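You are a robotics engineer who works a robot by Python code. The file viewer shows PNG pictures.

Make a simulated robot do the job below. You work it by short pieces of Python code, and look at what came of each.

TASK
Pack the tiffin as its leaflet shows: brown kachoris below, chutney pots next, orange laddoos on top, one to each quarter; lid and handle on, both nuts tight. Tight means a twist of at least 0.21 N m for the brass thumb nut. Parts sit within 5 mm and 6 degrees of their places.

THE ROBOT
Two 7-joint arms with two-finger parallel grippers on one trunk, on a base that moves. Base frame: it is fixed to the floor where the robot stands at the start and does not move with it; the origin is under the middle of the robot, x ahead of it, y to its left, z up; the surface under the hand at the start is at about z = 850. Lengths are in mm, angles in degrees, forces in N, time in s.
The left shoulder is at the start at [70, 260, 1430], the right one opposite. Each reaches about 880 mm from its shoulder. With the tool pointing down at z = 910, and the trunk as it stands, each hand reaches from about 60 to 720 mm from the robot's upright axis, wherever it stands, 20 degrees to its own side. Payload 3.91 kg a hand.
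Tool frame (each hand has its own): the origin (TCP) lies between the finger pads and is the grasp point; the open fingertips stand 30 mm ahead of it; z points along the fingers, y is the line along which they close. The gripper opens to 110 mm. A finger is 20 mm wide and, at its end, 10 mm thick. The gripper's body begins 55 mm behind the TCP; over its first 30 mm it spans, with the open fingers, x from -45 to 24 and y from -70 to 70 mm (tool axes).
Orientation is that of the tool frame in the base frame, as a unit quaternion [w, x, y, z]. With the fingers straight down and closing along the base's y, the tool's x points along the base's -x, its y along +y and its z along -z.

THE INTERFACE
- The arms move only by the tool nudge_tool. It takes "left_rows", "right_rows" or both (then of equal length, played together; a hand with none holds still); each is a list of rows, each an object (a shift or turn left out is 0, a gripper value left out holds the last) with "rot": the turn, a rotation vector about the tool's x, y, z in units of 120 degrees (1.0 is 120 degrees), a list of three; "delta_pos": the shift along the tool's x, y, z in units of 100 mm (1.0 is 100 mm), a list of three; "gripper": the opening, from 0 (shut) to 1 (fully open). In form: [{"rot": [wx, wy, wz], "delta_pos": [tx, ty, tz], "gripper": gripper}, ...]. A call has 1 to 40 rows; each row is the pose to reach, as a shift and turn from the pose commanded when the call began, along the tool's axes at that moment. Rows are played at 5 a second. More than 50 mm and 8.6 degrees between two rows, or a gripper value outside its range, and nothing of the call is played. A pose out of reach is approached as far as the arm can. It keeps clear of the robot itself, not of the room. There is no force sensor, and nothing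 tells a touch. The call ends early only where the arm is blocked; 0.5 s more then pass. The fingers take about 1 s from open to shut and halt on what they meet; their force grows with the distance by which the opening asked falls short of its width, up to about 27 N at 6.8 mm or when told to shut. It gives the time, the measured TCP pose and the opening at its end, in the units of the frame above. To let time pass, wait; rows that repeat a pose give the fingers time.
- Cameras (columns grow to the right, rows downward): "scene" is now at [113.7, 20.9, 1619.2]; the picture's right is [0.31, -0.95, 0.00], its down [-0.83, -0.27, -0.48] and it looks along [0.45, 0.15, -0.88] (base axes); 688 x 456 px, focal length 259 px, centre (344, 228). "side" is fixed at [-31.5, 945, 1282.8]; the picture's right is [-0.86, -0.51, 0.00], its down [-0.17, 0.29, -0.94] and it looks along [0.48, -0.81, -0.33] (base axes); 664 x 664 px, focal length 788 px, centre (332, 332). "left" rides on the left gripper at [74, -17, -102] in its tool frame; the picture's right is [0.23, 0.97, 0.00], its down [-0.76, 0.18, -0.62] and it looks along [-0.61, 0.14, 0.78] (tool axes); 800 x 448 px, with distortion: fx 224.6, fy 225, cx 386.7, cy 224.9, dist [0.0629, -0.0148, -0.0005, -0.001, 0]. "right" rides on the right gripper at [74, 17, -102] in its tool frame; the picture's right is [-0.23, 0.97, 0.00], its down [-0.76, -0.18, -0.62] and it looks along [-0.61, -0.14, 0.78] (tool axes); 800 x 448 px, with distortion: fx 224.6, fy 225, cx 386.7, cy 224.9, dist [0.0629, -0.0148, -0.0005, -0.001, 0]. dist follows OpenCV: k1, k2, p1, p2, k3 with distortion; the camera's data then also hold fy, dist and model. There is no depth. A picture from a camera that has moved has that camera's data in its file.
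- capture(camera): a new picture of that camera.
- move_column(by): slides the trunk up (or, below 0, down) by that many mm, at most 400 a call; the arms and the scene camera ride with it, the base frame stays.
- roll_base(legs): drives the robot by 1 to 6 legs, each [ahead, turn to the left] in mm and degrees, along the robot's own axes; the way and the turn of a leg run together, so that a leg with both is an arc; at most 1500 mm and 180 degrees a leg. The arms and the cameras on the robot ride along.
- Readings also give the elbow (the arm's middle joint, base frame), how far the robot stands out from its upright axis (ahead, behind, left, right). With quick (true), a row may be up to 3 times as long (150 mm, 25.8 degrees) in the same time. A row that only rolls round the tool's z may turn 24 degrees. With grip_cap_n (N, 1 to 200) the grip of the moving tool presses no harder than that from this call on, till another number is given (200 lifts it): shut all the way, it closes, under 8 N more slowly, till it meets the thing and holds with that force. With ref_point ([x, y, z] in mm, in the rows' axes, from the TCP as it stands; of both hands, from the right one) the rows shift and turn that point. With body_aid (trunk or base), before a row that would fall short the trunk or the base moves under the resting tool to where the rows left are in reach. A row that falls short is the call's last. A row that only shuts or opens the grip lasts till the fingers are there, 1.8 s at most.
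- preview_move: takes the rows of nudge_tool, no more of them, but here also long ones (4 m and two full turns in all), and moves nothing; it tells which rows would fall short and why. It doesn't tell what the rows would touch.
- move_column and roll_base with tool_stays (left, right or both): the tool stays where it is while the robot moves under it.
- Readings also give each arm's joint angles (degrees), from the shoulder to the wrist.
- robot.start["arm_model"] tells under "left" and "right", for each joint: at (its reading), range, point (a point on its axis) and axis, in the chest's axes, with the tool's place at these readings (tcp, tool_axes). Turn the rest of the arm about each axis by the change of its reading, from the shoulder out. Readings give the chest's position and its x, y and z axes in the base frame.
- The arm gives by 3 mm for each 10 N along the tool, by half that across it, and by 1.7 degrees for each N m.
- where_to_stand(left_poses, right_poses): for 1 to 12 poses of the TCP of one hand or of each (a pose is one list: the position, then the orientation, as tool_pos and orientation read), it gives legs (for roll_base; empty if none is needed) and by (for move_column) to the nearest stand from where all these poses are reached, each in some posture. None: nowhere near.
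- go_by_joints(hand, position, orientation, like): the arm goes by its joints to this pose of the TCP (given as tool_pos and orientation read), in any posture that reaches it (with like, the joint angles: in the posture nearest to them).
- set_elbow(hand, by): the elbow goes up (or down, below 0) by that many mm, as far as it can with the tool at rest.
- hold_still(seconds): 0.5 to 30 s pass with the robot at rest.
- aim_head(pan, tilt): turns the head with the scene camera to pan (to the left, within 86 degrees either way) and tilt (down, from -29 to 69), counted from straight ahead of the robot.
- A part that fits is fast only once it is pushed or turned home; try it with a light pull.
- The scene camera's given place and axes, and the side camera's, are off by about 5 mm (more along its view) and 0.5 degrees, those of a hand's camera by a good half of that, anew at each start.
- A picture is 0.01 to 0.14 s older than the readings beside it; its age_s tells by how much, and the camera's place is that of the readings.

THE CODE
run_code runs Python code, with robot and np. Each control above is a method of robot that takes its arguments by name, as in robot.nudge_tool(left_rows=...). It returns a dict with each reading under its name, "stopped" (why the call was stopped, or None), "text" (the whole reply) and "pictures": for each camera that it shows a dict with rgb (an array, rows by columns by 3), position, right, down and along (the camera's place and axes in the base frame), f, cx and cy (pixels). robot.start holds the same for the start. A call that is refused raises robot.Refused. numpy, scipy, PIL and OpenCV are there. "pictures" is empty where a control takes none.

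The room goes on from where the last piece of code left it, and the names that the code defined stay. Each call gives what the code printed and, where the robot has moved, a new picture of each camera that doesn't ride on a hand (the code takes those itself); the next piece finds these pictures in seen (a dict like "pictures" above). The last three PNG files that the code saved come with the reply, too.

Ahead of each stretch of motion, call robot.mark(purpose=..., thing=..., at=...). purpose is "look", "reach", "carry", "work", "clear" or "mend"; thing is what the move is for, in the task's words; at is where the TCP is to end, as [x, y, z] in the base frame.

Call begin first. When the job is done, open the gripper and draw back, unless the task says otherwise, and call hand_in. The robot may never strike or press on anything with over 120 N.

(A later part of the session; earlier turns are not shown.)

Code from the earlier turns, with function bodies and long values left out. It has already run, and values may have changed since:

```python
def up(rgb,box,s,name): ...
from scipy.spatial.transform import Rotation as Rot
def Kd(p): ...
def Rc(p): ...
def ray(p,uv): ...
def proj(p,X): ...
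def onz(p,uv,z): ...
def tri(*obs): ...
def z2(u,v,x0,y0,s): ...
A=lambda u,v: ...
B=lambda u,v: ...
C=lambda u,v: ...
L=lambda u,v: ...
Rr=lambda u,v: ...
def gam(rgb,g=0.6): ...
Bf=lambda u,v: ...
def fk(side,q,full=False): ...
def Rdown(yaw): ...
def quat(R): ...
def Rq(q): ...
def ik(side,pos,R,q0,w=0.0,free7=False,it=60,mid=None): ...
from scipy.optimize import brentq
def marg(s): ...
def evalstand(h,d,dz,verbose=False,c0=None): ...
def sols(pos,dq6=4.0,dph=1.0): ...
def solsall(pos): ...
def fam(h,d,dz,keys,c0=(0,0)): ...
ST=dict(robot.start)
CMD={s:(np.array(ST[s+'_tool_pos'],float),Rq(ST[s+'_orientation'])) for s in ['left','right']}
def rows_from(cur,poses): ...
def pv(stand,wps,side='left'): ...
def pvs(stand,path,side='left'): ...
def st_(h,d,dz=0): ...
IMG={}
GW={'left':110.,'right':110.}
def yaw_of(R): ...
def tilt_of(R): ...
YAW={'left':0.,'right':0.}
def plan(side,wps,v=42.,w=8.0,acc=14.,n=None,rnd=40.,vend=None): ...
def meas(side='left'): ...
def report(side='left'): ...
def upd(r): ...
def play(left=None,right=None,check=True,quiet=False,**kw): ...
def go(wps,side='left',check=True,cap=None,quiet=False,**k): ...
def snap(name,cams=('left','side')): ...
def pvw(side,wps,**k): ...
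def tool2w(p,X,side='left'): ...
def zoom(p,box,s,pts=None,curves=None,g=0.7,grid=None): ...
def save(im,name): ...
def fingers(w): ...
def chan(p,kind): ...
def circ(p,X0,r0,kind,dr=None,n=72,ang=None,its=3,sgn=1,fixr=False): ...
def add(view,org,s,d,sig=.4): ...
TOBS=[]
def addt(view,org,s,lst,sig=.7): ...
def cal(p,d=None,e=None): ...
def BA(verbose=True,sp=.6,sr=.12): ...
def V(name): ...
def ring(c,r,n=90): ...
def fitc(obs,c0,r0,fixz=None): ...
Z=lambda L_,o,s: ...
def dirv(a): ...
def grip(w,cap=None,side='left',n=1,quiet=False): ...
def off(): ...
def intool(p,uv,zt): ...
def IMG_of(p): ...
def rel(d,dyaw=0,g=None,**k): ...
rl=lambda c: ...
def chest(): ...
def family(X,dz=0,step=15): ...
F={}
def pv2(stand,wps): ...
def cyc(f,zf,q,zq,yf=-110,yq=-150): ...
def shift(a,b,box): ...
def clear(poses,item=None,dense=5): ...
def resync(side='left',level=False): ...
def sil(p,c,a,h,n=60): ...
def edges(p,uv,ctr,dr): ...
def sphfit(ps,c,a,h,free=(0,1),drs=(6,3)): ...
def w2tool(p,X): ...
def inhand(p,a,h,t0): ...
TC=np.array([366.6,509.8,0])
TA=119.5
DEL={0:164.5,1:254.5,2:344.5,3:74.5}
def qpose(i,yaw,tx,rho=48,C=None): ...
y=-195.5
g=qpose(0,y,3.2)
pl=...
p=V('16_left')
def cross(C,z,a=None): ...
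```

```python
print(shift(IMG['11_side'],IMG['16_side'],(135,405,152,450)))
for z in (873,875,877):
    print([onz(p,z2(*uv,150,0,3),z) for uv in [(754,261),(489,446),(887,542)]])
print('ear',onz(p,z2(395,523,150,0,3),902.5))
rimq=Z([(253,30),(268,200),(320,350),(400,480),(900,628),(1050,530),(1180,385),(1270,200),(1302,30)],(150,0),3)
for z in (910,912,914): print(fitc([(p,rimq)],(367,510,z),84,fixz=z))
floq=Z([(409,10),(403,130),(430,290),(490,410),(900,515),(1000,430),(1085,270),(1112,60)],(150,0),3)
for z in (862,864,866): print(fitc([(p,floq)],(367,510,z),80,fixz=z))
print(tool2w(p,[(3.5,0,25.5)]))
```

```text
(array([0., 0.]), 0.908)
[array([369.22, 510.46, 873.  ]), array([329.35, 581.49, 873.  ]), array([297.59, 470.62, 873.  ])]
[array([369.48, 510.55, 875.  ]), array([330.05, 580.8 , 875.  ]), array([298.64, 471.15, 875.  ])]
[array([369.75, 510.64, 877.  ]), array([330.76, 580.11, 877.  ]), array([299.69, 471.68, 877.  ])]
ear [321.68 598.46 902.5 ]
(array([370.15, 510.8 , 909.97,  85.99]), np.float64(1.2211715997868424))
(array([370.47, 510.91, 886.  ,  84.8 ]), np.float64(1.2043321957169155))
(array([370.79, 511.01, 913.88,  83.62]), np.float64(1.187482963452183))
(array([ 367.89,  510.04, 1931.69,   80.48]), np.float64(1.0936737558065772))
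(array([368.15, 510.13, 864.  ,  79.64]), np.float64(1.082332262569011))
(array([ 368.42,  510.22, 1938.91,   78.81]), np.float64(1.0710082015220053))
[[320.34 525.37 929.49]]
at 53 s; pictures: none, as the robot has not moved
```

```python
c=CMD['left'][0]+[2.9,-2.1,0]
go([(c[0],c[1],935,y),(c[0],c[1],904.5,y)],v=16,acc=6,vend=2.5,rnd=10)
l,sd=snap('17')
p=V('17_left'); print(inhand(p,27.4,15.6,(3,0,26)))
save(zoom(p,(200,20,600,280),3,g=.7),'a.png')
save(zoom(V('17_side'),(70,440,310,664),4,g=.6),'b.png')
```

```text
left t 55.1 pos [320.3 521.8 908.8] yaw 164.60 tilt [-0.24 -0.08] w 53.6 | meas-cmd [0.14 0.42 4.3 ] [-0.24 -0.08  0.1 ] | q [90.1, 138.7, -146.0, 96.1, -34.1, -5.0, -114.4] stopped None
(array([ 3.72, -1.28, 25.49]), np.float64(0.28344750544628283))
at 55 s; pictures: scene, side, a.png, b.png
```

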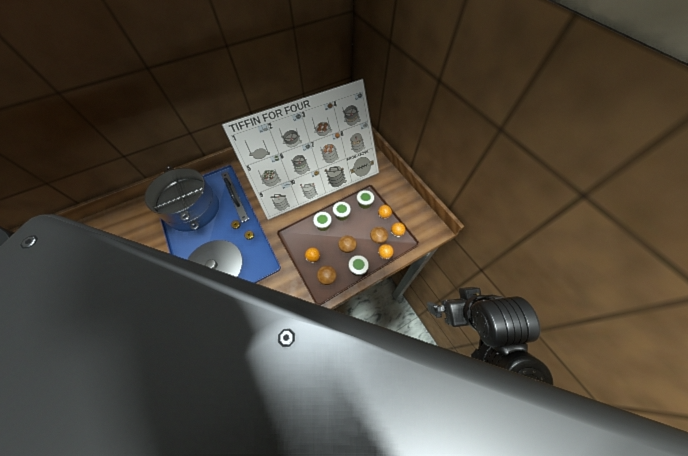

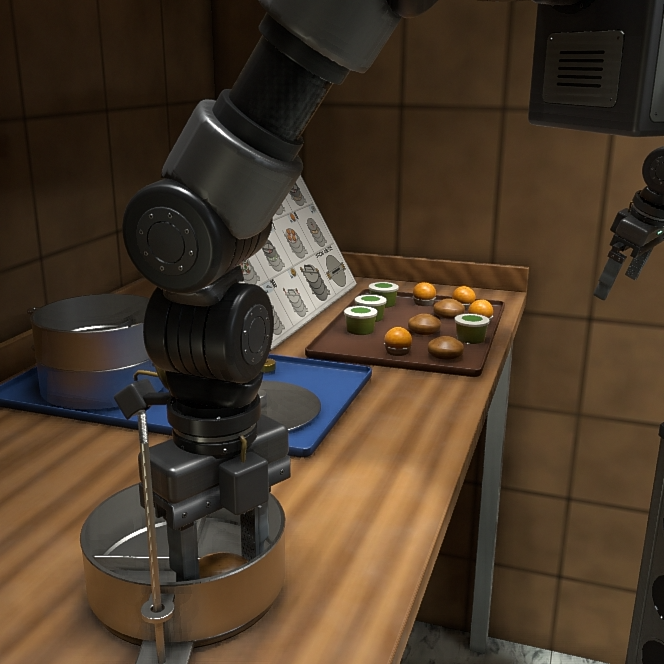

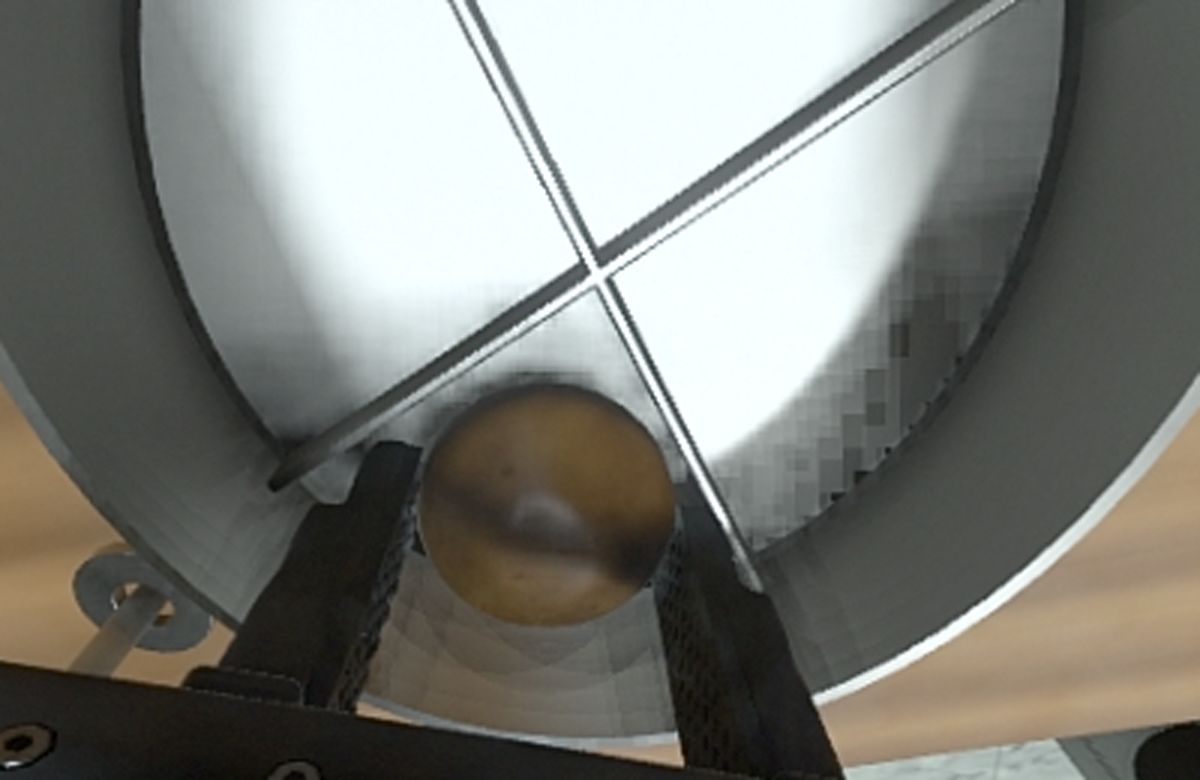

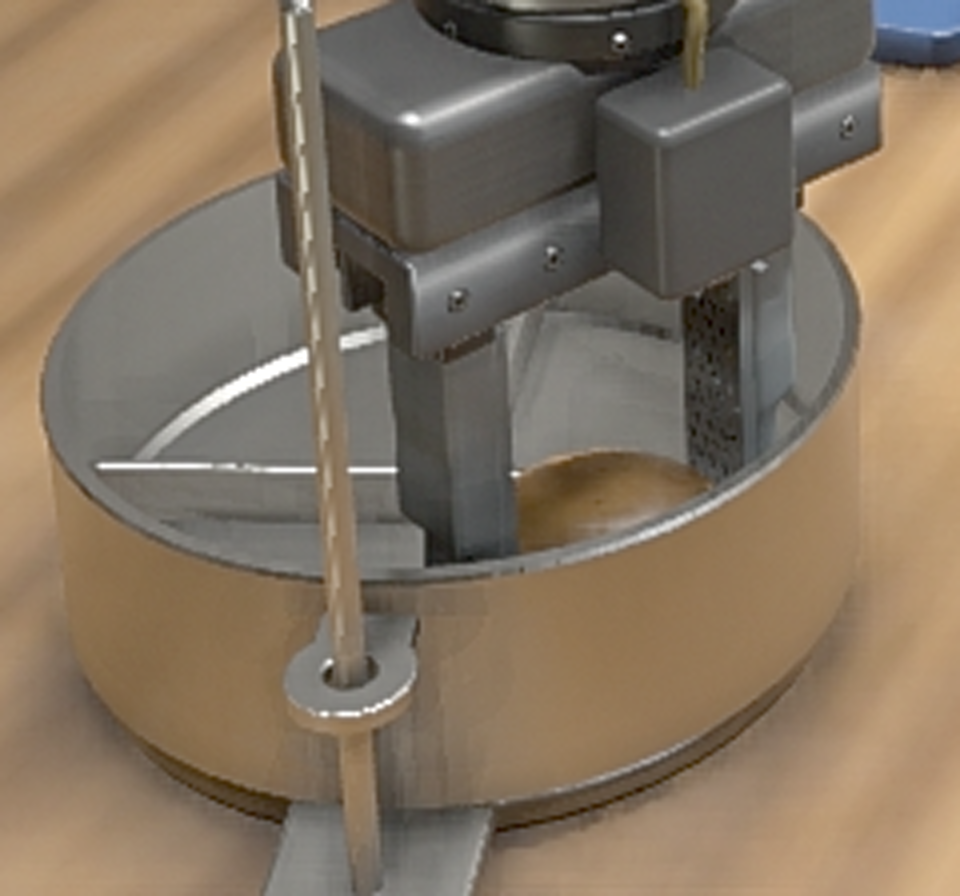

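```python
p6=V('16_left')
for nm,a,b in [('x',(754,261),(598,274)),('L',(489,446),(272,487)),('R',(887,542),(757,588)),('ear',(395,523),(142,602))]:
    X,e=tri((p6,z2(*a,150,0,3)),(p,z2(*b,200,20,3))); print(nm,X,e,'tool',w2tool(p,X))
for zt in (28,30,32,34,36):
    a,b,c_=[intool(p,z2(*uv,200,20,3),zt) for uv in [(598,274),(272,487),(757,588)]]; print(zt,a,b,c_,np.linalg.norm(a-b),np.linalg.norm(a-c_))
# reference: same lengths when the tin was held
p5=V('5_left')
for zt in (17,18,19,20):
    a,b,c_=[intool(p5,z2(*uv,100,60,3),zt) for uv in [(860,356),(410,250),(1234,435)]]; print(zt,a,np.linalg.norm(a-b),np.linalg.norm(a-c_))
save(zoom(p,(300,130,480,250),8,g=.45),'a.png')
```

```text
x [372.07 511.42 894.44] [0.01 0.01] tool [52.64 -3.79 14.48]
L [332.44 577.79 882.67] [0.48 0.48] tool [ -3.23 -57.3   25.91]
R [300.81 472.72 879.34] [0.44 0.44] tool [-5.83 52.39 29.64]
ear [325.23 593.48 911.06] [0.68 0.68] tool [-14.28 -70.41  -2.55]
28 [49.98 -2.49 28.  ] [ -4.74 -57.56  28.  ] [-5.02 51.16 28.  ] 77.6426370268949 76.83577758672483
30 [49.59 -2.3  30.  ] [ -6.   -58.24  30.  ] [-6.28 52.19 30.  ] 78.86113613133726 78.04161409310377
32 [49.2 -2.1 32. ] [ -7.25 -58.91  32.  ] [-7.54 53.23 32.  ] 80.07963523577965 79.24745059948269
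34 [48.8  -1.91 34.  ] [ -8.5  -59.58  34.  ] [-8.79 54.26 34.  ] 81.29813434022202 80.4532871058616
36 [48.41 -1.72 36.  ] [ -9.75 -60.26  36.  ] [-10.05  55.29  36.  ] 82.51663344466438 81.6591236122405
17 [15.08 -0.05 17.  ] 77.29368829475162 77.68570559506541
18 [14.59  0.07 18.  ] 77.95946585051564 78.35485983430488
19 [14.09  0.18 19.  ] 78.62524340627968 79.02401407354432
20 [13.6  0.3 20. ] 79.29102096204372 79.69316831278378
at 55 s; pictures: a.png
```

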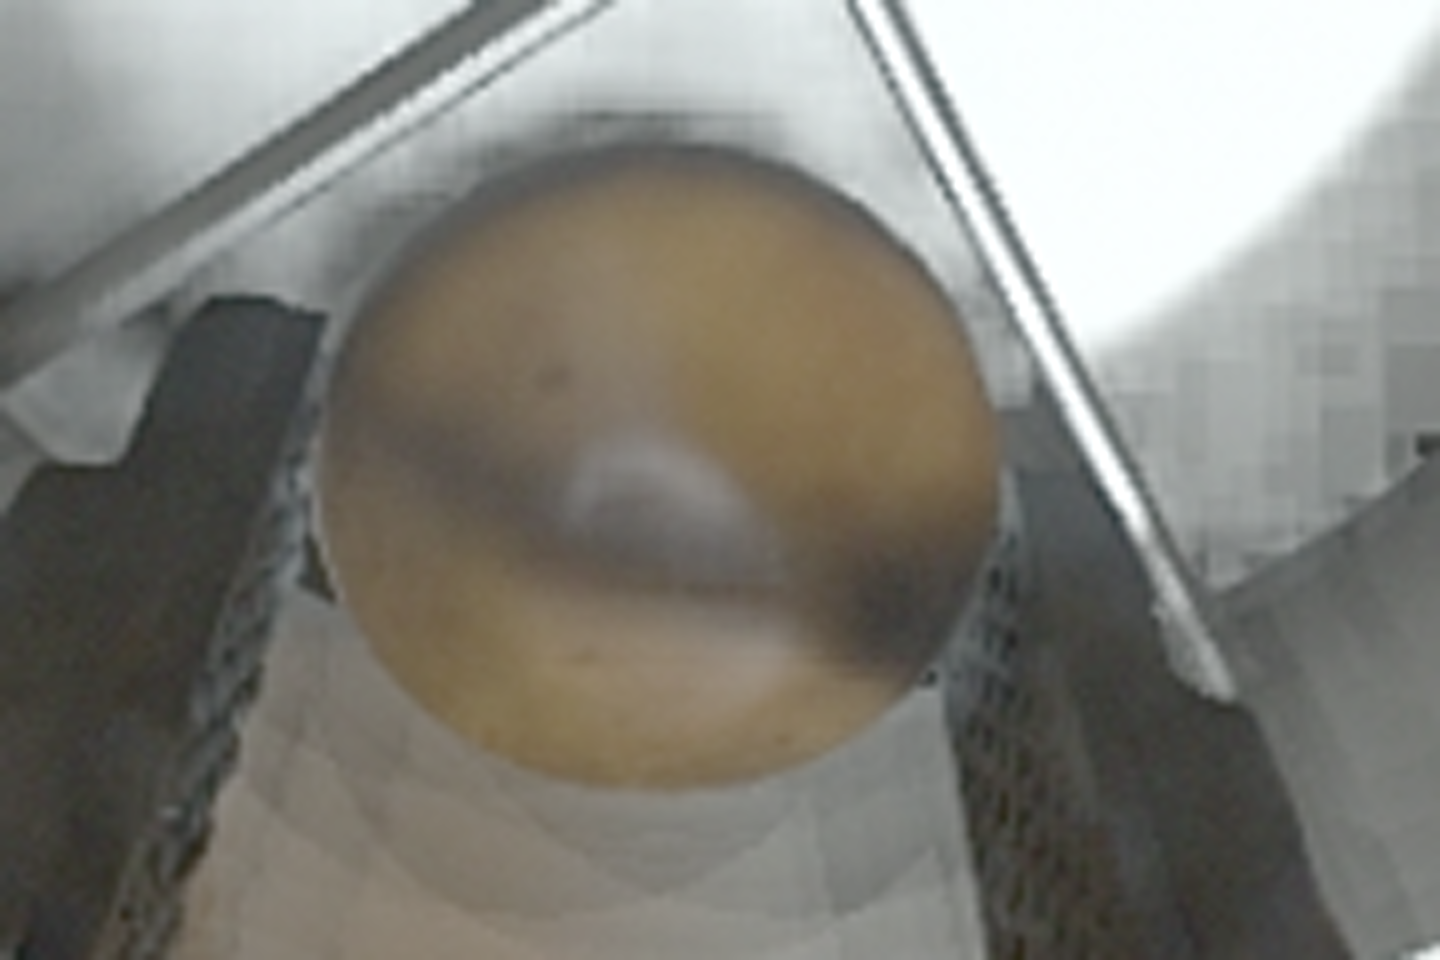

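```python
s12,s15=V('12_side'),V('15_side'); A_=[];B_=[]
for k in F:
    if k in('k1','p1'): continue
    u,v=proj(s12,F[k])[0]; d,m=shift(s12,s15,(int(u-13),int(v-8),int(u+13),int(v+8)))
    dX=onz(s12,(u+d[0],v+d[1]),F[k][2])-F[k]; A_.append(F[k][:2]);B_.append(dX[:2]); print(k,d,m,dX)
A_=np.array(A_);B_=np.array(B_); cm=A_.mean(0)
Mx=np.vstack([np.c_[np.ones(len(A_)),np.zeros(len(A_)),-(A_-cm)[:,1]],np.c_[np.zeros(len(A_)),np.ones(len(A_)),(A_-cm)[:,0]]])
sol=np.linalg.lstsq(Mx,np.r_[B_[:,0],B_[:,1]],rcond=None)[0]; print(sol,np.degrees(sol[2]))
for k in F:
    r_=F[k][:2]-cm; F[k][:2]+=sol[:2]+sol[2]*np.array([-r_[1],r_[0]])
print(F)
def gochk(wps,item=None,minc=6,**k):
    cap=k.pop('cap',None); pl=plan('left',wps,**k); c=clear(pl,item=item); print('rows',len(pl),'rod clearance',c)
    assert c[0]>=minc; return play(left=pl,**({'grip_cap_n':cap} if cap else {}))
def gaps(k,yaw,w,o=4.5,skip=()):
    g=F[k]+o*dirv(yaw); R=Rdown(yaw); out=[]
    for j in F:
        if j==k or j in skip: continue
        t=(F[j]-g)@R; r={'k':27.5,'p':27,'l':22}[j[0]]
        out.append((round(np.hypot(max(0,abs(t[0])-10),max(0,abs(t[1])-w/2-12))-r,1),j))
    return min(out)
DONE={'k1'}
for k in ('k2','k3','k4'): print(k,[(y_,gaps(k,y_,66,skip=DONE)) for y_ in range(-180,-50,15)])
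```

```text
k2 [ 3.75 -0.25] 0.997 [-4.47 -4.04  0.  ]
k3 [2.75 0.  ] 0.995 [-3.92 -2.4   0.  ]
k4 [2. 0.] 0.991 [-3.03 -1.86  0.  ]
l1 [3.5 0. ] 0.975 [-4.63 -2.84 -0.  ]
l2 [ 1.25 -0.25] 0.984 [-1.28 -2.75  0.  ]
l3 [ 1.5  -0.25] 0.986 [-1.73 -2.97  0.  ]
l4 [ 2.   -0.25] 0.953 [-2.43 -3.18  0.  ]
p2 [2. 0.] 0.988 [-2.98 -1.83  0.  ]
p3 [1.25 0.  ] 0.995 [-1.97 -1.21  0.  ]
p4 [ 2.75 -0.25] 0.972 [-3.31 -3.56  0.  ]
[-2.98 -2.66  0.01] 0.6203900828253102
{'k1': array([552.73, -45.43, 866.31]), 'k2': array([ 395.85, -118.69,  866.07]), 'k3': array([ 471.23, -205.14,  866.56]), 'k4': array([ 470.73, -308.93,  865.49]), 'l1': array([465.9 , -95.82, 874.24]), 'l2': array([ 537.99, -352.74,  874.78]), 'l3': array([ 466.78, -370.31,  875.17]), 'l4': array([ 408.75, -303.89,  875.15]), 'p1': array([ 565.34, -153.8 ,  888.63]), 'p2': array([ 583.34, -222.44,  888.4 ]), 'p3': array([ 602.63, -309.36,  888.56]), 'p4': array([ 391.16, -210.92,  888.51])}
k2 [(-180, (np.float64(20.2), 'p4')), (-165, (np.float64(18.1), 'p4')), (-150, (np.float64(21.3), 'p4')), (-135, (np.float64(29.6), 'p4')), (-120, (np.float64(27.5), 'l1')), (-105, (np.float64(16.5), 'l1')), (-90, (np.float64(8.5), 'l1')), (-75, (np.float64(6.6), 'l1')), (-60, (np.float64(5.1), 'l1'))]
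k3 [(-180, (np.float64(31.3), 'k4')), (-165, (np.float64(29.1), 'k4')), (-150, (np.float64(30.7), 'p4')), (-135, (np.float64(19.8), 'p4')), (-120, (np.float64(10.3), 'p4')), (-105, (np.float64(6.0), 'p4')), (-90, (np.float64(8.1), 'p4')), (-75, (np.float64(8.2), 'p4')), (-60, (np.float64(13.2), 'p4'))]
k4 [(-180, (np.float64(-5.6), 'l3')), (-165, (np.float64(-7.7), 'l3')), (-150, (np.float64(-1.4), 'l3')), (-135, (np.float64(3.9), 'l4')), (-120, (np.float64(-5.5), 'l4')), (-105, (np.float64(-5.8), 'l4')), (-90, (np.float64(-5.0), 'l4')), (-75, (np.float64(-1.5), 'l4')), (-60, (np.float64(8.5), 'l4'))]
at 55 s; pictures: none, as the robot has not moved
```

```python
def release(w,up=0.,n=2):
    c,R=CMD['left']; y=YAW['left']
    try:
        if up>0.5: play(left=[(c+[0,0,up],R,GW['left'],y)],quiet=True,check=False)
        c,R=CMD['left']; play(left=[(c,R,w,y)],quiet=True,check=False)
    except RuntimeError:
        resync(); c,R=CMD['left']; play(left=[(c,R,w,YAW['left'])],quiet=True,check=False)
    report()
robot.mark(purpose='clear',thing='first kachori',at=[320,522,1035])
release(61,up=4)
l,sd=snap('18'); save(zoom(V('18_left'),(200,20,600,280),3,g=.7),'a.png')
robot.mark(purpose='reach',thing='second kachori',at=[396,-119,890])
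c=CMD['left'][0]; k=F['k2']; y=-135; g=k+5*dirv(y)
gochk([(c[0],c[1],1040,YAW['left']),(520,530,1035,-180,66),(600,200,1000,-150),(500,-80,975,y),(g[0],g[1],965,y),(g[0],g[1],930,y)],rnd=[45,110,150,60,30],v=45,acc=11,minc=5)
l,sd=snap('19'); p=V('19_left')
x,e,E=sphfit([p],F['k2'],27.4,15.6); print(x,e,w2tool(p,x[:3]))
save(zoom(p,(250,80,550,280),4,E[0],g=.7),'b.png')
save(zoom(V('19_side'),(70,440,310,664),4,g=.6),'c.png')
```

```text
left t 56.2 pos [319.9 521.6 910.1] yaw 164.60 tilt [ 0.11 -0.02] w 60.7 | meas-cmd [-0.26  0.22  1.6 ] [ 0.11 -0.02  0.1 ] | q [89.7, 138.9, -145.9, 96.8, -34.0, -5.6, -114.3] stopped None
rows 28 rod clearance (np.float64(9.0), 'rail', 4)
left t 62.3 pos [ 394.2 -121.3  927.6] yaw -134.97 tilt [0.11 0.04] w 65.8 | meas-cmd [ 1.88  0.93 -2.4 ] [0.11 0.04 0.03] | q [72.9, 17.2, -118.1, 119.5, -68.4, -30.1, 92.1] stopped None
[ 394.8  -118.19  866.07   27.4    15.6 ] 0.34984364292181525 [ 2.58 -1.66 61.54]
at 62 s; pictures: scene, side, a.png, b.png, c.png
```

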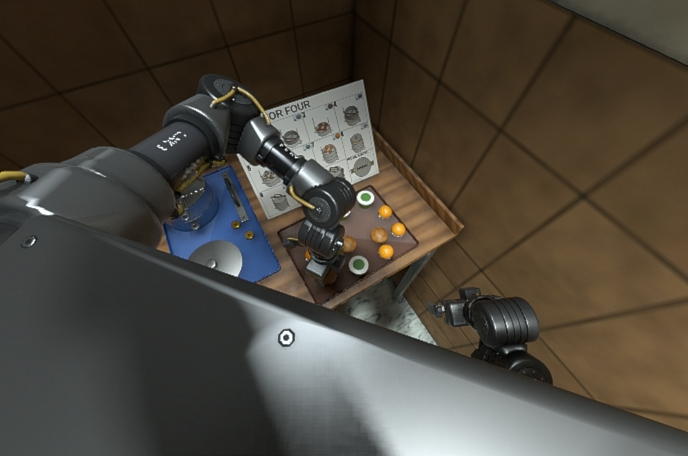

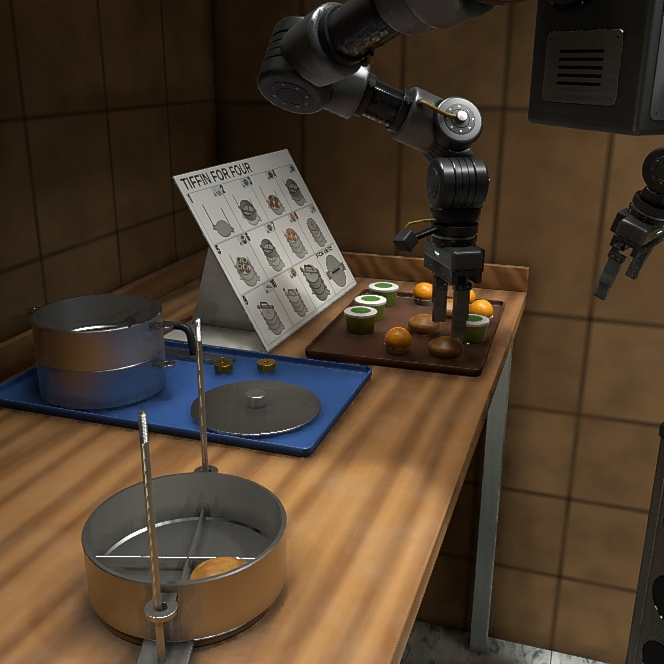

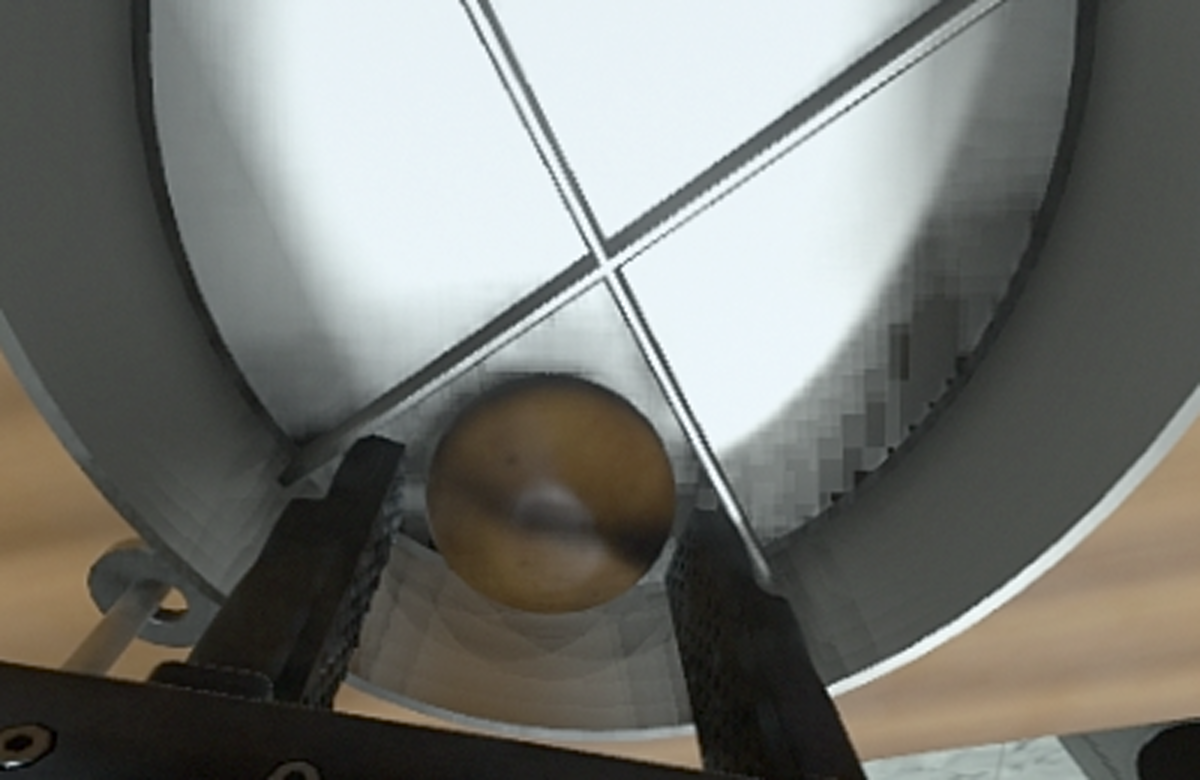

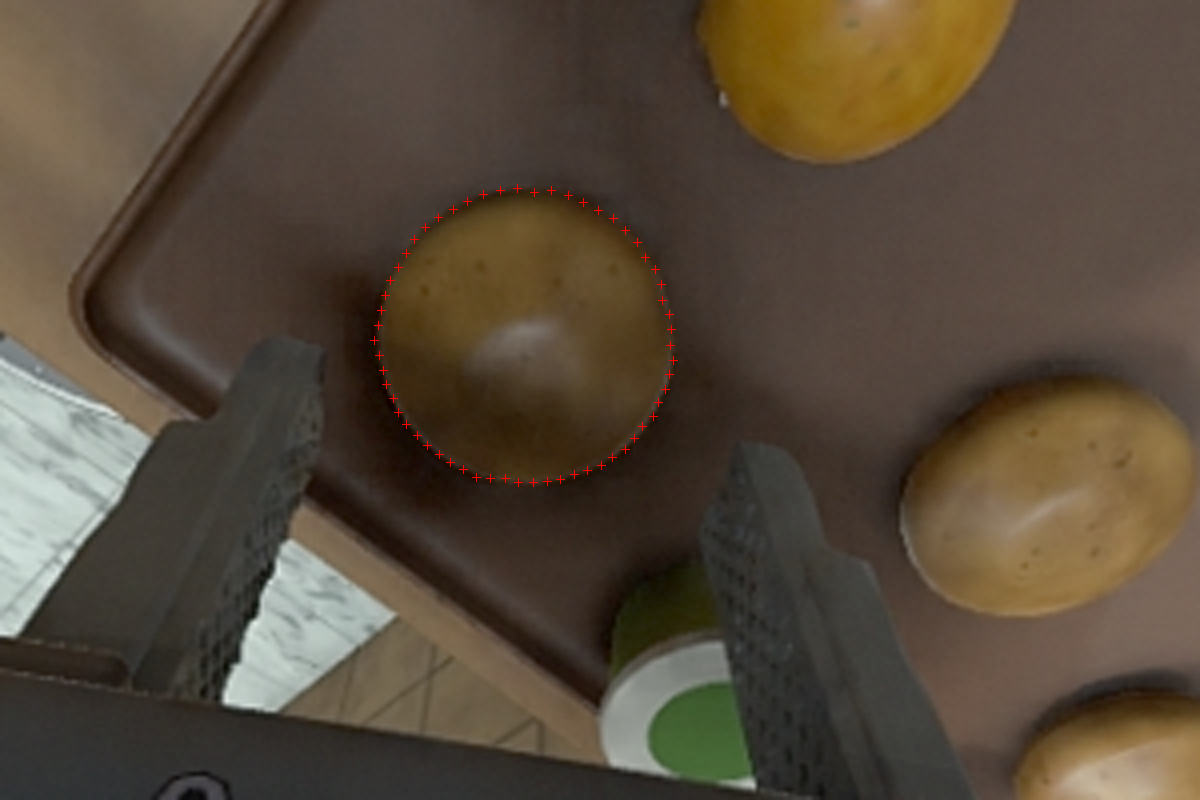

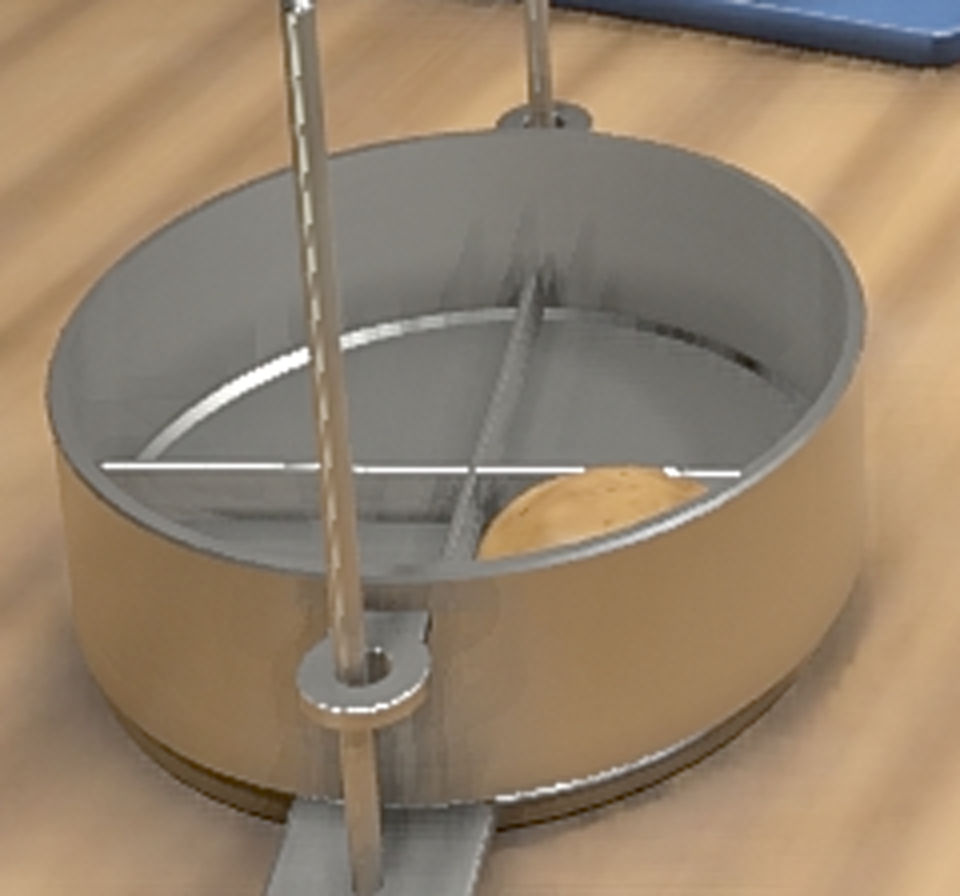

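```python
lipN=[onz(p,z2(*uv,250,80,4),863) for uv in [(130,372),(330,500),(590,700)]]; lipL=[onz(p,z2(*uv,250,80,4),863) for uv in [(110,235),(270,15)]]
print(lipN,lipL)
def lipgap(g,yaw,w):
    X=g+np.array([[sx*10,sy*(w/2+10),0] for sx in (1,-1) for sy in (1,-1)])@Rdown(yaw).T
    d=lipN[2]-lipN[0]; d/=np.linalg.norm(d); n=np.array([-d[1],d[0],0])
    a=((X-lipN[0])@n); b=((X-lipL[0])@d)
    return round(a.min()-1.5,1),round(b.min()-1.5,1),round(a.max(),1),round(b.max(),1)
F['k2']=x[:3].copy()
for yy in (-135,-145,-155): print(yy,lipgap(F['k2']+5.5*dirv(yy),yy,63),gaps('k2',yy,63,5.5,DONE))
x3_,e,E=sphfit([p],F['k3'],27.4,15.6); print(x3_,e)
```

```text
[array([325.52, -83.88, 863.  ]), array([ 339.41, -126.53,  863.  ]), array([ 357.22, -209.29,  863.  ])] [array([342.5 , -64.07, 863.  ]), array([389.06, -53.94, 863.  ])]
-135 (np.float64(22.7), np.float64(25.8), np.float64(83.9), np.float64(108.9)) (np.float64(29.1), 'p4')
-145 (np.float64(28.0), np.float64(23.4), np.float64(77.7), np.float64(109.6)) (np.float64(23.8), 'p4')
-155 (np.float64(34.2), np.float64(22.2), np.float64(71.0), np.float64(109.0)) (np.float64(20.4), 'p4')
[ 468.81 -203.66  866.56   27.4    15.6 ] 0.24930112377924374
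at 62 s; pictures: none, as the robot has not moved
```

```python
F['k3']=x3_[:3].copy()
def descend_grasp(t,ox,zt,w,cap,dyaw=0):
    """t: item in tool axes at hover; ox: wanted tool x; zt: wanted tool z of that point"""
    R=CMD['left'][1]; it=CMD['left'][0]+R@np.array(t); y=YAW['left']+dyaw; g=it+ox*dirv(y)+[0,0,zt]
    c=CMD['left'][0]; go([(g[0],g[1],g[2]+min(22,(c[2]-g[2])*.6),y,w),(*g,y,w)],v=20,acc=7,vend=4,rnd=12)
    grip(0,cap=cap)
def to_tiffin(i,y,tx,z,rho,item,lift,C=None):
    g=qpose(i,y,tx,rho,C); c=CMD['left'][0]; y0=YAW['left']; zt=max(1040,z+45)
    w=[(c[0],c[1],lift,y0)]; r=[45]
    if c[0]<500: w+=[(540,max(c[1]+60,-80),lift+15,y0+(y-y0)*.15)]; r+=[110]
    w+=[(610,230,zt-20,y0+(y-y0)*.5),(520,540,zt,y0+(y-y0)*.9)]; r+=[150,110]
    if i==1: w+=[(385,505,zt,y)]; r+=[30]
    w+=[(g[0],g[1],zt,y),(g[0],g[1],z,y)]; r+=[40]
    gochk(w,item=item,rnd=r,v=42,acc=10,vend=6,minc=5)
descend_grasp(w2tool(p,F['k2']),5.5,24.5,65,7)
l,=snap('20',('left',)); t,e=inhand(V('20_left'),27.4,15.6,(5.5,0,24.5)); print(t,e)
assert 52<ST['left_gripper_width']<57
DONE.add('k2')
robot.mark(purpose='carry',thing='second kachori to its quarter',at=[353,458,903])
to_tiffin(1,-105.5,t[0],920,46.5,56,975)
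l,sd=snap('21'); p=V('21_left'); t,e=inhand(p,27.4,15.6,t); print(t,e)
save(zoom(p,(200,20,600,280),3,g=.7),'a.png')
```

```text
left t 63.7 pos [ 389.4 -121.8  891.5] yaw -134.97 tilt [0.11 0.04] w 65.8 | meas-cmd [ 0.32  1.32 -1.46] [0.11 0.04 0.03] | q [68.4, 17.1, -118.8, 113.6, -65.0, -32.6, 85.9] stopped None
left t 65.1 pos [ 390.2 -121.4  890.7] yaw -134.97 tilt [0.11 0.04] w 53.8 | meas-cmd [ 1.12  1.72 -2.26] [0.11 0.04 0.03] | q [68.3, 17.1, -118.8, 113.5, -65.0, -32.7, 85.8] stopped None
[ 6.29  0.76 22.51] 0.19178075142815842
rows 32 rod clearance (np.float64(8.3), 'rail', 26)
left t 71.9 pos [353.6 460.7 920.4] yaw -105.44 tilt [ 0.23 -0.11] w 53.8 | meas-cmd [1.11 1.77 0.4 ] [ 0.23 -0.11  0.06] | q [89.7, 135.8, -143.9, 108.3, -37.2, -14.7, -13.8] stopped None
[ 5.57 -1.32 24.88] 0.14864297320748676
at 72 s; pictures: scene, side, a.png
```

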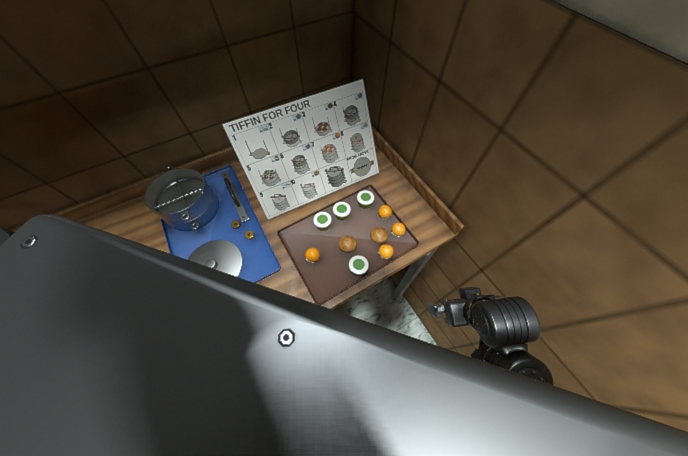

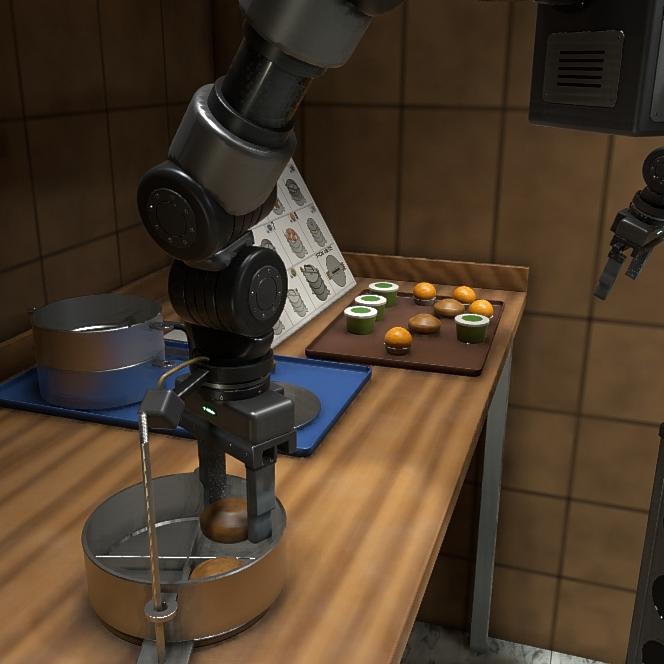

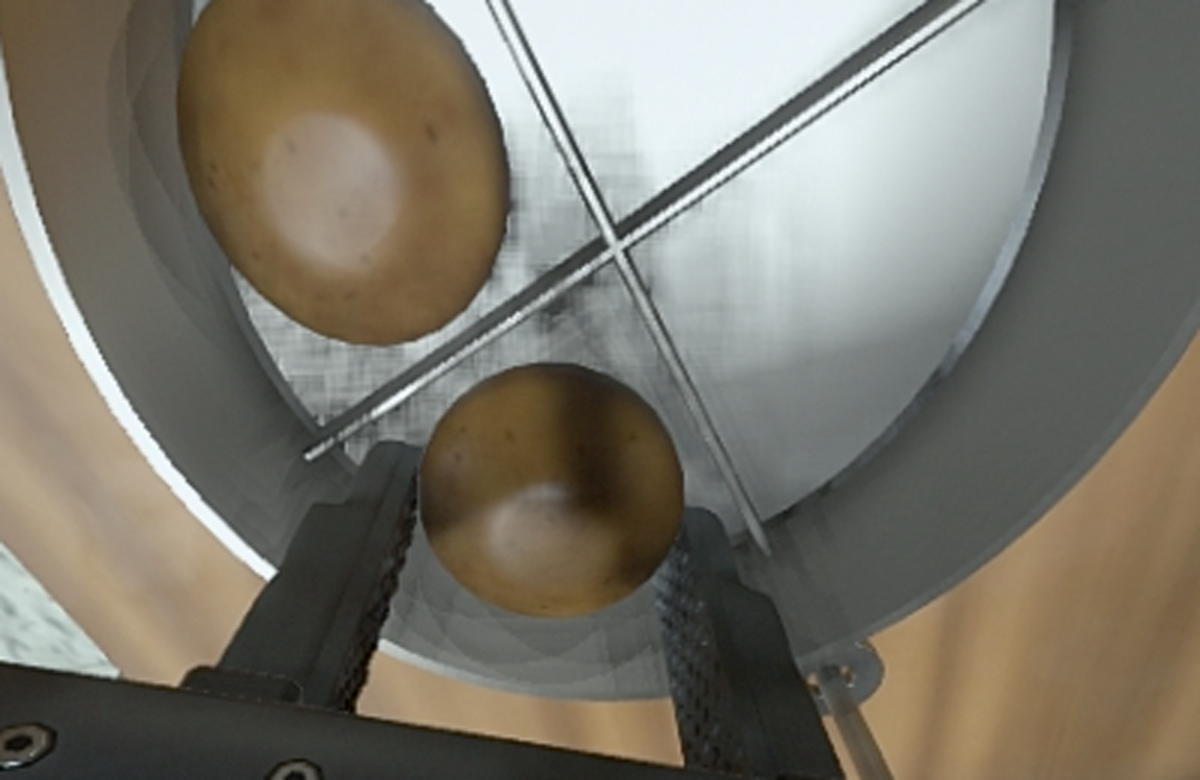

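```python
def crossfit(p,uvs,Lr=78.5):
    f=lambda zt:np.mean([np.linalg.norm(intool(p,uvs[0],zt)-intool(p,u,zt)) for u in uvs[1:]])-Lr
    zt=brentq(f,0,150); X=[intool(p,u,zt) for u in uvs]
    b=sum((q-X[0])/np.linalg.norm(q-X[0]) for q in X[1:]); b/=np.linalg.norm(b)
    return X[0],b
def setdown(p,uvs,t,rho,bottom,extra=.5,hdiv=15):
    X,b=crossfit(p,uvs); d=X+rho*b-np.array([t[0],t[1],0]); dz=X[2]+hdiv-bottom+extra
    print('cross in tool',X,'bisector',b,'world',tool2w(p,X)[0],'shift',d[:2],'down',dz)
    c=CMD['left'][0]+CMD['left'][1]@np.array([d[0],d[1],0]); y=YAW['left']
    go([(c[0],c[1],c[2]-dz*.3,y),(c[0],c[1],c[2]-dz,y)],v=8,acc=4,vend=2.5,rnd=3)
setdown(p,Z([(618,248),(307,459),(770,555)],(200,20),3),(5.6,-.6),49,24.5+15.6)
l,sd=snap('22'); p=V('22_left'); print(inhand(p,27.4,15.6,t))
save(zoom(p,(200,20,600,280),3,g=.7),'a.png')
```

```text
cross in tool [50.27  0.58 41.26] bisector [-1.    0.01  0.  ] world [367.62 509.17 879.36] shift [-4.33  1.63] down 16.66223377264138
left t 73.4 pos [353.  455.5 902.8] yaw -105.44 tilt [ 0.32 -0.04] w 53.8 | meas-cmd [ 0.1   1.17 -0.54] [ 0.32 -0.04  0.06] | q [93.6, 136.0, -146.6, 106.5, -37.5, -16.0, -15.1] stopped None
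(array([ 6.59,  0.04, 24.15]), np.float64(0.16574843184255705))
at 73 s; pictures: scene, side, a.png
```

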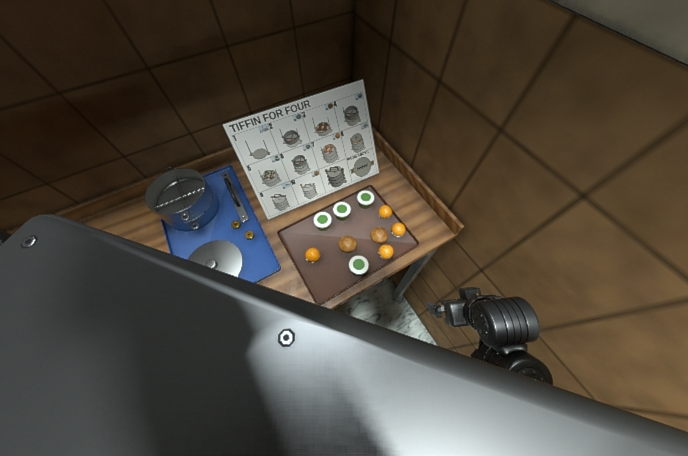

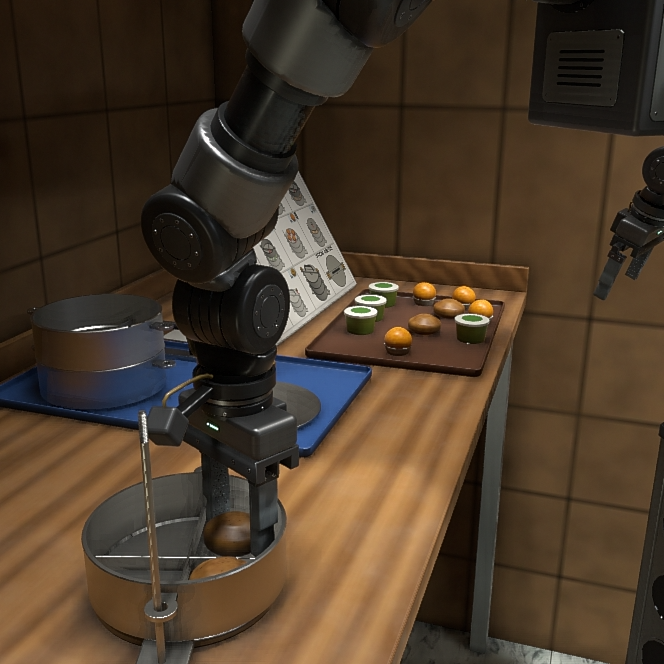

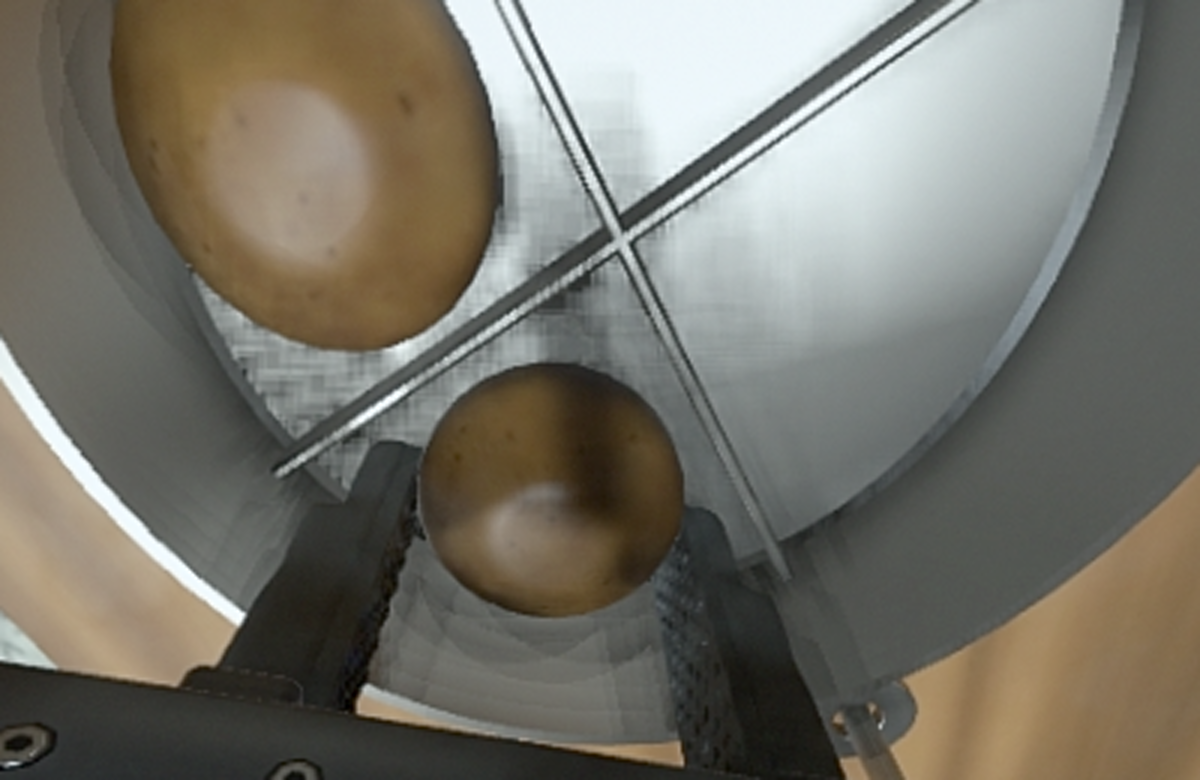

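```python
MT=[]
for k,q in IMG.items():
    if q['cam']=='left':
        R=Rq(q['st']['left_orientation']); m=w2tool(q,q['position']); rv=Rot.from_matrix(R.T@Rc(q)); MT.append((m,rv)); print(k,m,(rv*MT[0][1].inv()).as_rotvec(degrees=True))
print(crossfit(p,Z([(623,242),(276,474),(788,580)],(200,20),3)))
```

```text
0_left [  73.54  -18.05 -102.8 ] [0. 0. 0.]
1_left [  74.15  -16.94 -102.5 ] [-0.07  0.21  0.02]
2_left [  72.91  -16.79 -101.68] [-0.06  0.1  -0.03]
3_left [  74.47  -17.37 -102.68] [-0.01  0.13 -0.03]
4_left [  72.48  -15.47 -102.53] [ 0.01  0.17 -0.08]
5_left [  72.07  -15.98 -101.93] [-0.04  0.07 -0.  ]
6_left [  72.81  -16.51 -100.67] [-0.1   0.01 -0.11]
7_left [  74.95  -15.82 -102.6 ] [-0.13  0.13  0.02]
8_left [  75.64  -16.64 -102.26] [ 0.03  0.05 -0.17]
9_left [  74.33  -16.39 -104.36] [ 0.09  0.01 -0.19]
10_left [  74.58  -16.03 -103.06] [-0.01  0.09 -0.19]
11_left [  76.08  -17.18 -101.38] [ 0.09  0.01 -0.26]
12_left [  76.38  -15.73 -102.98] [-0.14  0.19 -0.08]
13_left [  73.05  -16.69 -102.7 ] [ 0.01  0.11 -0.11]
14_left [  73.37  -16.81 -101.63] [-0.08  0.2  -0.21]
15_left [  74.09  -16.26 -102.58] [-0.07  0.05  0.03]
16_left [  75.18  -16.13 -103.03] [-0.11  0.18  0.03]
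17_left [  74.75  -17.24 -102.28] [-0.03  0.04  0.06]
18_left [  74.2   -16.91 -100.59] [-0.13  0.17 -0.04]
19_left [  73.2   -16.84 -102.41] [-0.03  0.21 -0.16]
20_left [  72.92  -15.99 -103.31] [-0.18  0.18 -0.22]
21_left [  72.6   -17.76 -101.5 ] [ 0.03  0.   -0.21]
22_left [  73.83  -16.57 -102.08] [-0.09 -0.08 -0.14]
(array([54.83,  0.78, 24.92]), array([-1.,  0.,  0.]))
at 73 s; pictures: none, as the robot has not moved
```

```python
MP=np.mean([m for m,_ in MT],0); MR=Rot.concatenate([r for _,r in MT]).mean().as_matrix(); print(MP)
def fuse(q):
    if q['cam']!='left' or q.get('fused'): return
    st=dict(q['st']); R1=Rq(st['left_orientation']); R2=Rc(q)@MR.T; R=Rot.from_matrix([R1,R2]).mean().as_matrix()
    t=(np.array(st['left_tool_pos'])+np.array(q['position'])-R@MP)/2
    st['left_tool_pos']=t; st['left_orientation']=quat(R); q['st']=st; q['position']=t+R@MP; q['right'],q['down'],q['along']=(R@MR).T; q['fused']=True
for q in IMG.values(): fuse(q)
def snap(name,cams=('left','side')):
    for c in cams:
        p=robot.capture(camera=c)['pictures'][c]; p=dict(p); p['st']=dict(ST); p['cam']=c; p['cmd']=CMD['left']; fuse(p); IMG[name+'_'+c]=p
    if 'left' in cams:
        q=IMG[name+'_left']; print(name,'fused',q['st']['left_tool_pos'],'-cmd',q['st']['left_tool_pos']-CMD['left'][0])
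        for c in cams: IMG[name+'_'+c]['st']=q['st']
    return [IMG[name+'_'+c] for c in cams]
for k,q in IMG.items():
    n=k.split('_')[0]+'_left'
    if q['cam']=='side' and n in IMG: q['st']=IMG[n]['st']
addt('0_left',(240,140),9,[((9.3,-55.7,30),(480,170)),((-9.3,-55.7,30),(483,412))],.8)
addt('0_left',(430,180),9,[((9.3,55.7,30),(326,152)),((-9.3,55.7,30),(218,352))],.8)
BA(sp=.6,sr=.08)
for n in ('15','16','17','20','21','22'): print(n,inhand(V(n+'_left'),27.4,15.6,(5,0,25)))
```

```text
[  73.98  -16.61 -102.33]
cost 58.190777716643964 366
scene [-1.3   0.57  8.71 -0.   -0.35 -0.48]
side [ 7.6   0.75 -1.5   0.3  -0.16 -0.16]
left [ 2.31 -0.44  3.82  0.31  0.28 -0.48]
right [ 2.05 -5.86  1.77 -0.08  0.08  0.08]
0_left [-0.48 -0.13  0.39 -0.06  0.01 -0.01]
0_right [ 0.61 -0.09 -0.23 -0.02 -0.04 -0.02]
0_scene [-0.01 -0.18 -0.05 -0.06 -0.    0.01]
11_left [ 0.09 -0.31  0.66 -0.06 -0.02 -0.01]
13_left [ 0.  0.  0.  0.  0. -0.]
1_left [-0.17  0.15  0.03 -0.04  0.01 -0.01]
1_right [-0.61  0.22 -0.66 -0.01  0.03  0.05]
1_scene [-0.1   0.06 -0.1   0.02  0.04  0.01]
2_left [-0.31  0.08 -0.11 -0.    0.02  0.01]
2_right [ 0.03 -0.03 -0.06 -0.   -0.   -0.02]
2_scene [ 0.18  0.02  0.11  0.   -0.06  0.  ]
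3_left [ 0.27  0.34  0.11 -0.01  0.    0.01]
5_left [-0.  0.  0. -0.  0. -0.]
6_left [ 0.25 -0.28  0.45 -0.06 -0.04  0.01]
8_left [ 0.15  0.02 -0.1  -0.    0.    0.  ]
d3c [768.47 161.32 979.72]
e1 [654.4  216.47 899.17]
e2 [654.62 216.13 952.56]
e3 [ 654.76  216.23 1005.53]
e3f [ 846.   259.  1009.3]
eAL [317.56 597.44 902.18]
hc1 [656.19  68.31 857.64]
hc2 [651.92  91.14 858.2 ]
hh [666.75  82.45 859.87]
knob [528.74 189.38 873.48]
nut1 [645.64 109.37 865.18]
nut2 [595.06  73.86 865.42]
p1 [ 569.21 -152.26  887.74]
p2 [ 586.46 -221.07  887.42]
p3 [ 604.82 -308.38  887.34]
p4 [ 394.54 -207.4   887.78]
rLb [317.03 599.01 854.52]
rLt [ 317.8   596.52 1060.38]
rRb [416.95 423.71 854.42]
rRt [ 416.85  421.9  1059.4 ]
s1 [441.03 420.41 853.35]
s2 [407.68 401.35 853.2 ]
x3 [752.42 236.88 977.81]
xA [365.73 507.4  872.91]
big ('0_left', '[  9.3 -55.7  30. ]', array([-1.06, -1.16]))
big ('0_right', '[-9.3 55.7 30. ]', array([1.3 , 0.42]))
big ('0_side', '[ 9.3 55.7 30. ]', array([-1.41, -0.91]))
big ('13_left', '[-9.3 31.3 30. ]', array([ 0.14, -1.63]))
big ('2_side', '[ 9.3 20.9 30. ]', array([-0.27, -1.2 ]))
big ('2_side', '[  9.3 -20.9  30. ]', array([-0.77, -1.03]))
big ('5_left', '[  13.1 -100.2   -6.8]', array([0.48, 1.79]))
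big ('5_left', '[ 13.1 100.2  -6.8]', array([-1.48,  1.16]))
big ('6_side', '[  13.1 -100.2   -6.8]', array([0.76, 2.43]))
big ('7_side', '[  13.1 -100.2   -6.8]', array([-1.02,  1.64]))
big ('8_side', '[  13.1 -100.2   -6.8]', array([ 1.53, -0.56]))
big ('9_side', '[  13.1 -100.2   -6.8]', array([ 1.02, -1.03]))
15 (array([ 2.05, -0.16, 26.38]), np.float64(0.19983793898068214))
16 (array([ 1.79, -0.15, 26.34]), np.float64(0.15678108566312687))
17 (array([ 1.88, -0.33, 26.35]), np.float64(0.2562576244077732))
20 (array([ 5.97, -0.18, 24.22]), np.float64(0.18305645778495538))
21 (array([ 5.9 ,  0.01, 25.09]), np.float64(0.1257729978264539))
22 (array([ 5.94, -0.05, 24.99]), np.float64(0.1809309086311135))
at 73 s; pictures: none, as the robot has not moved
```

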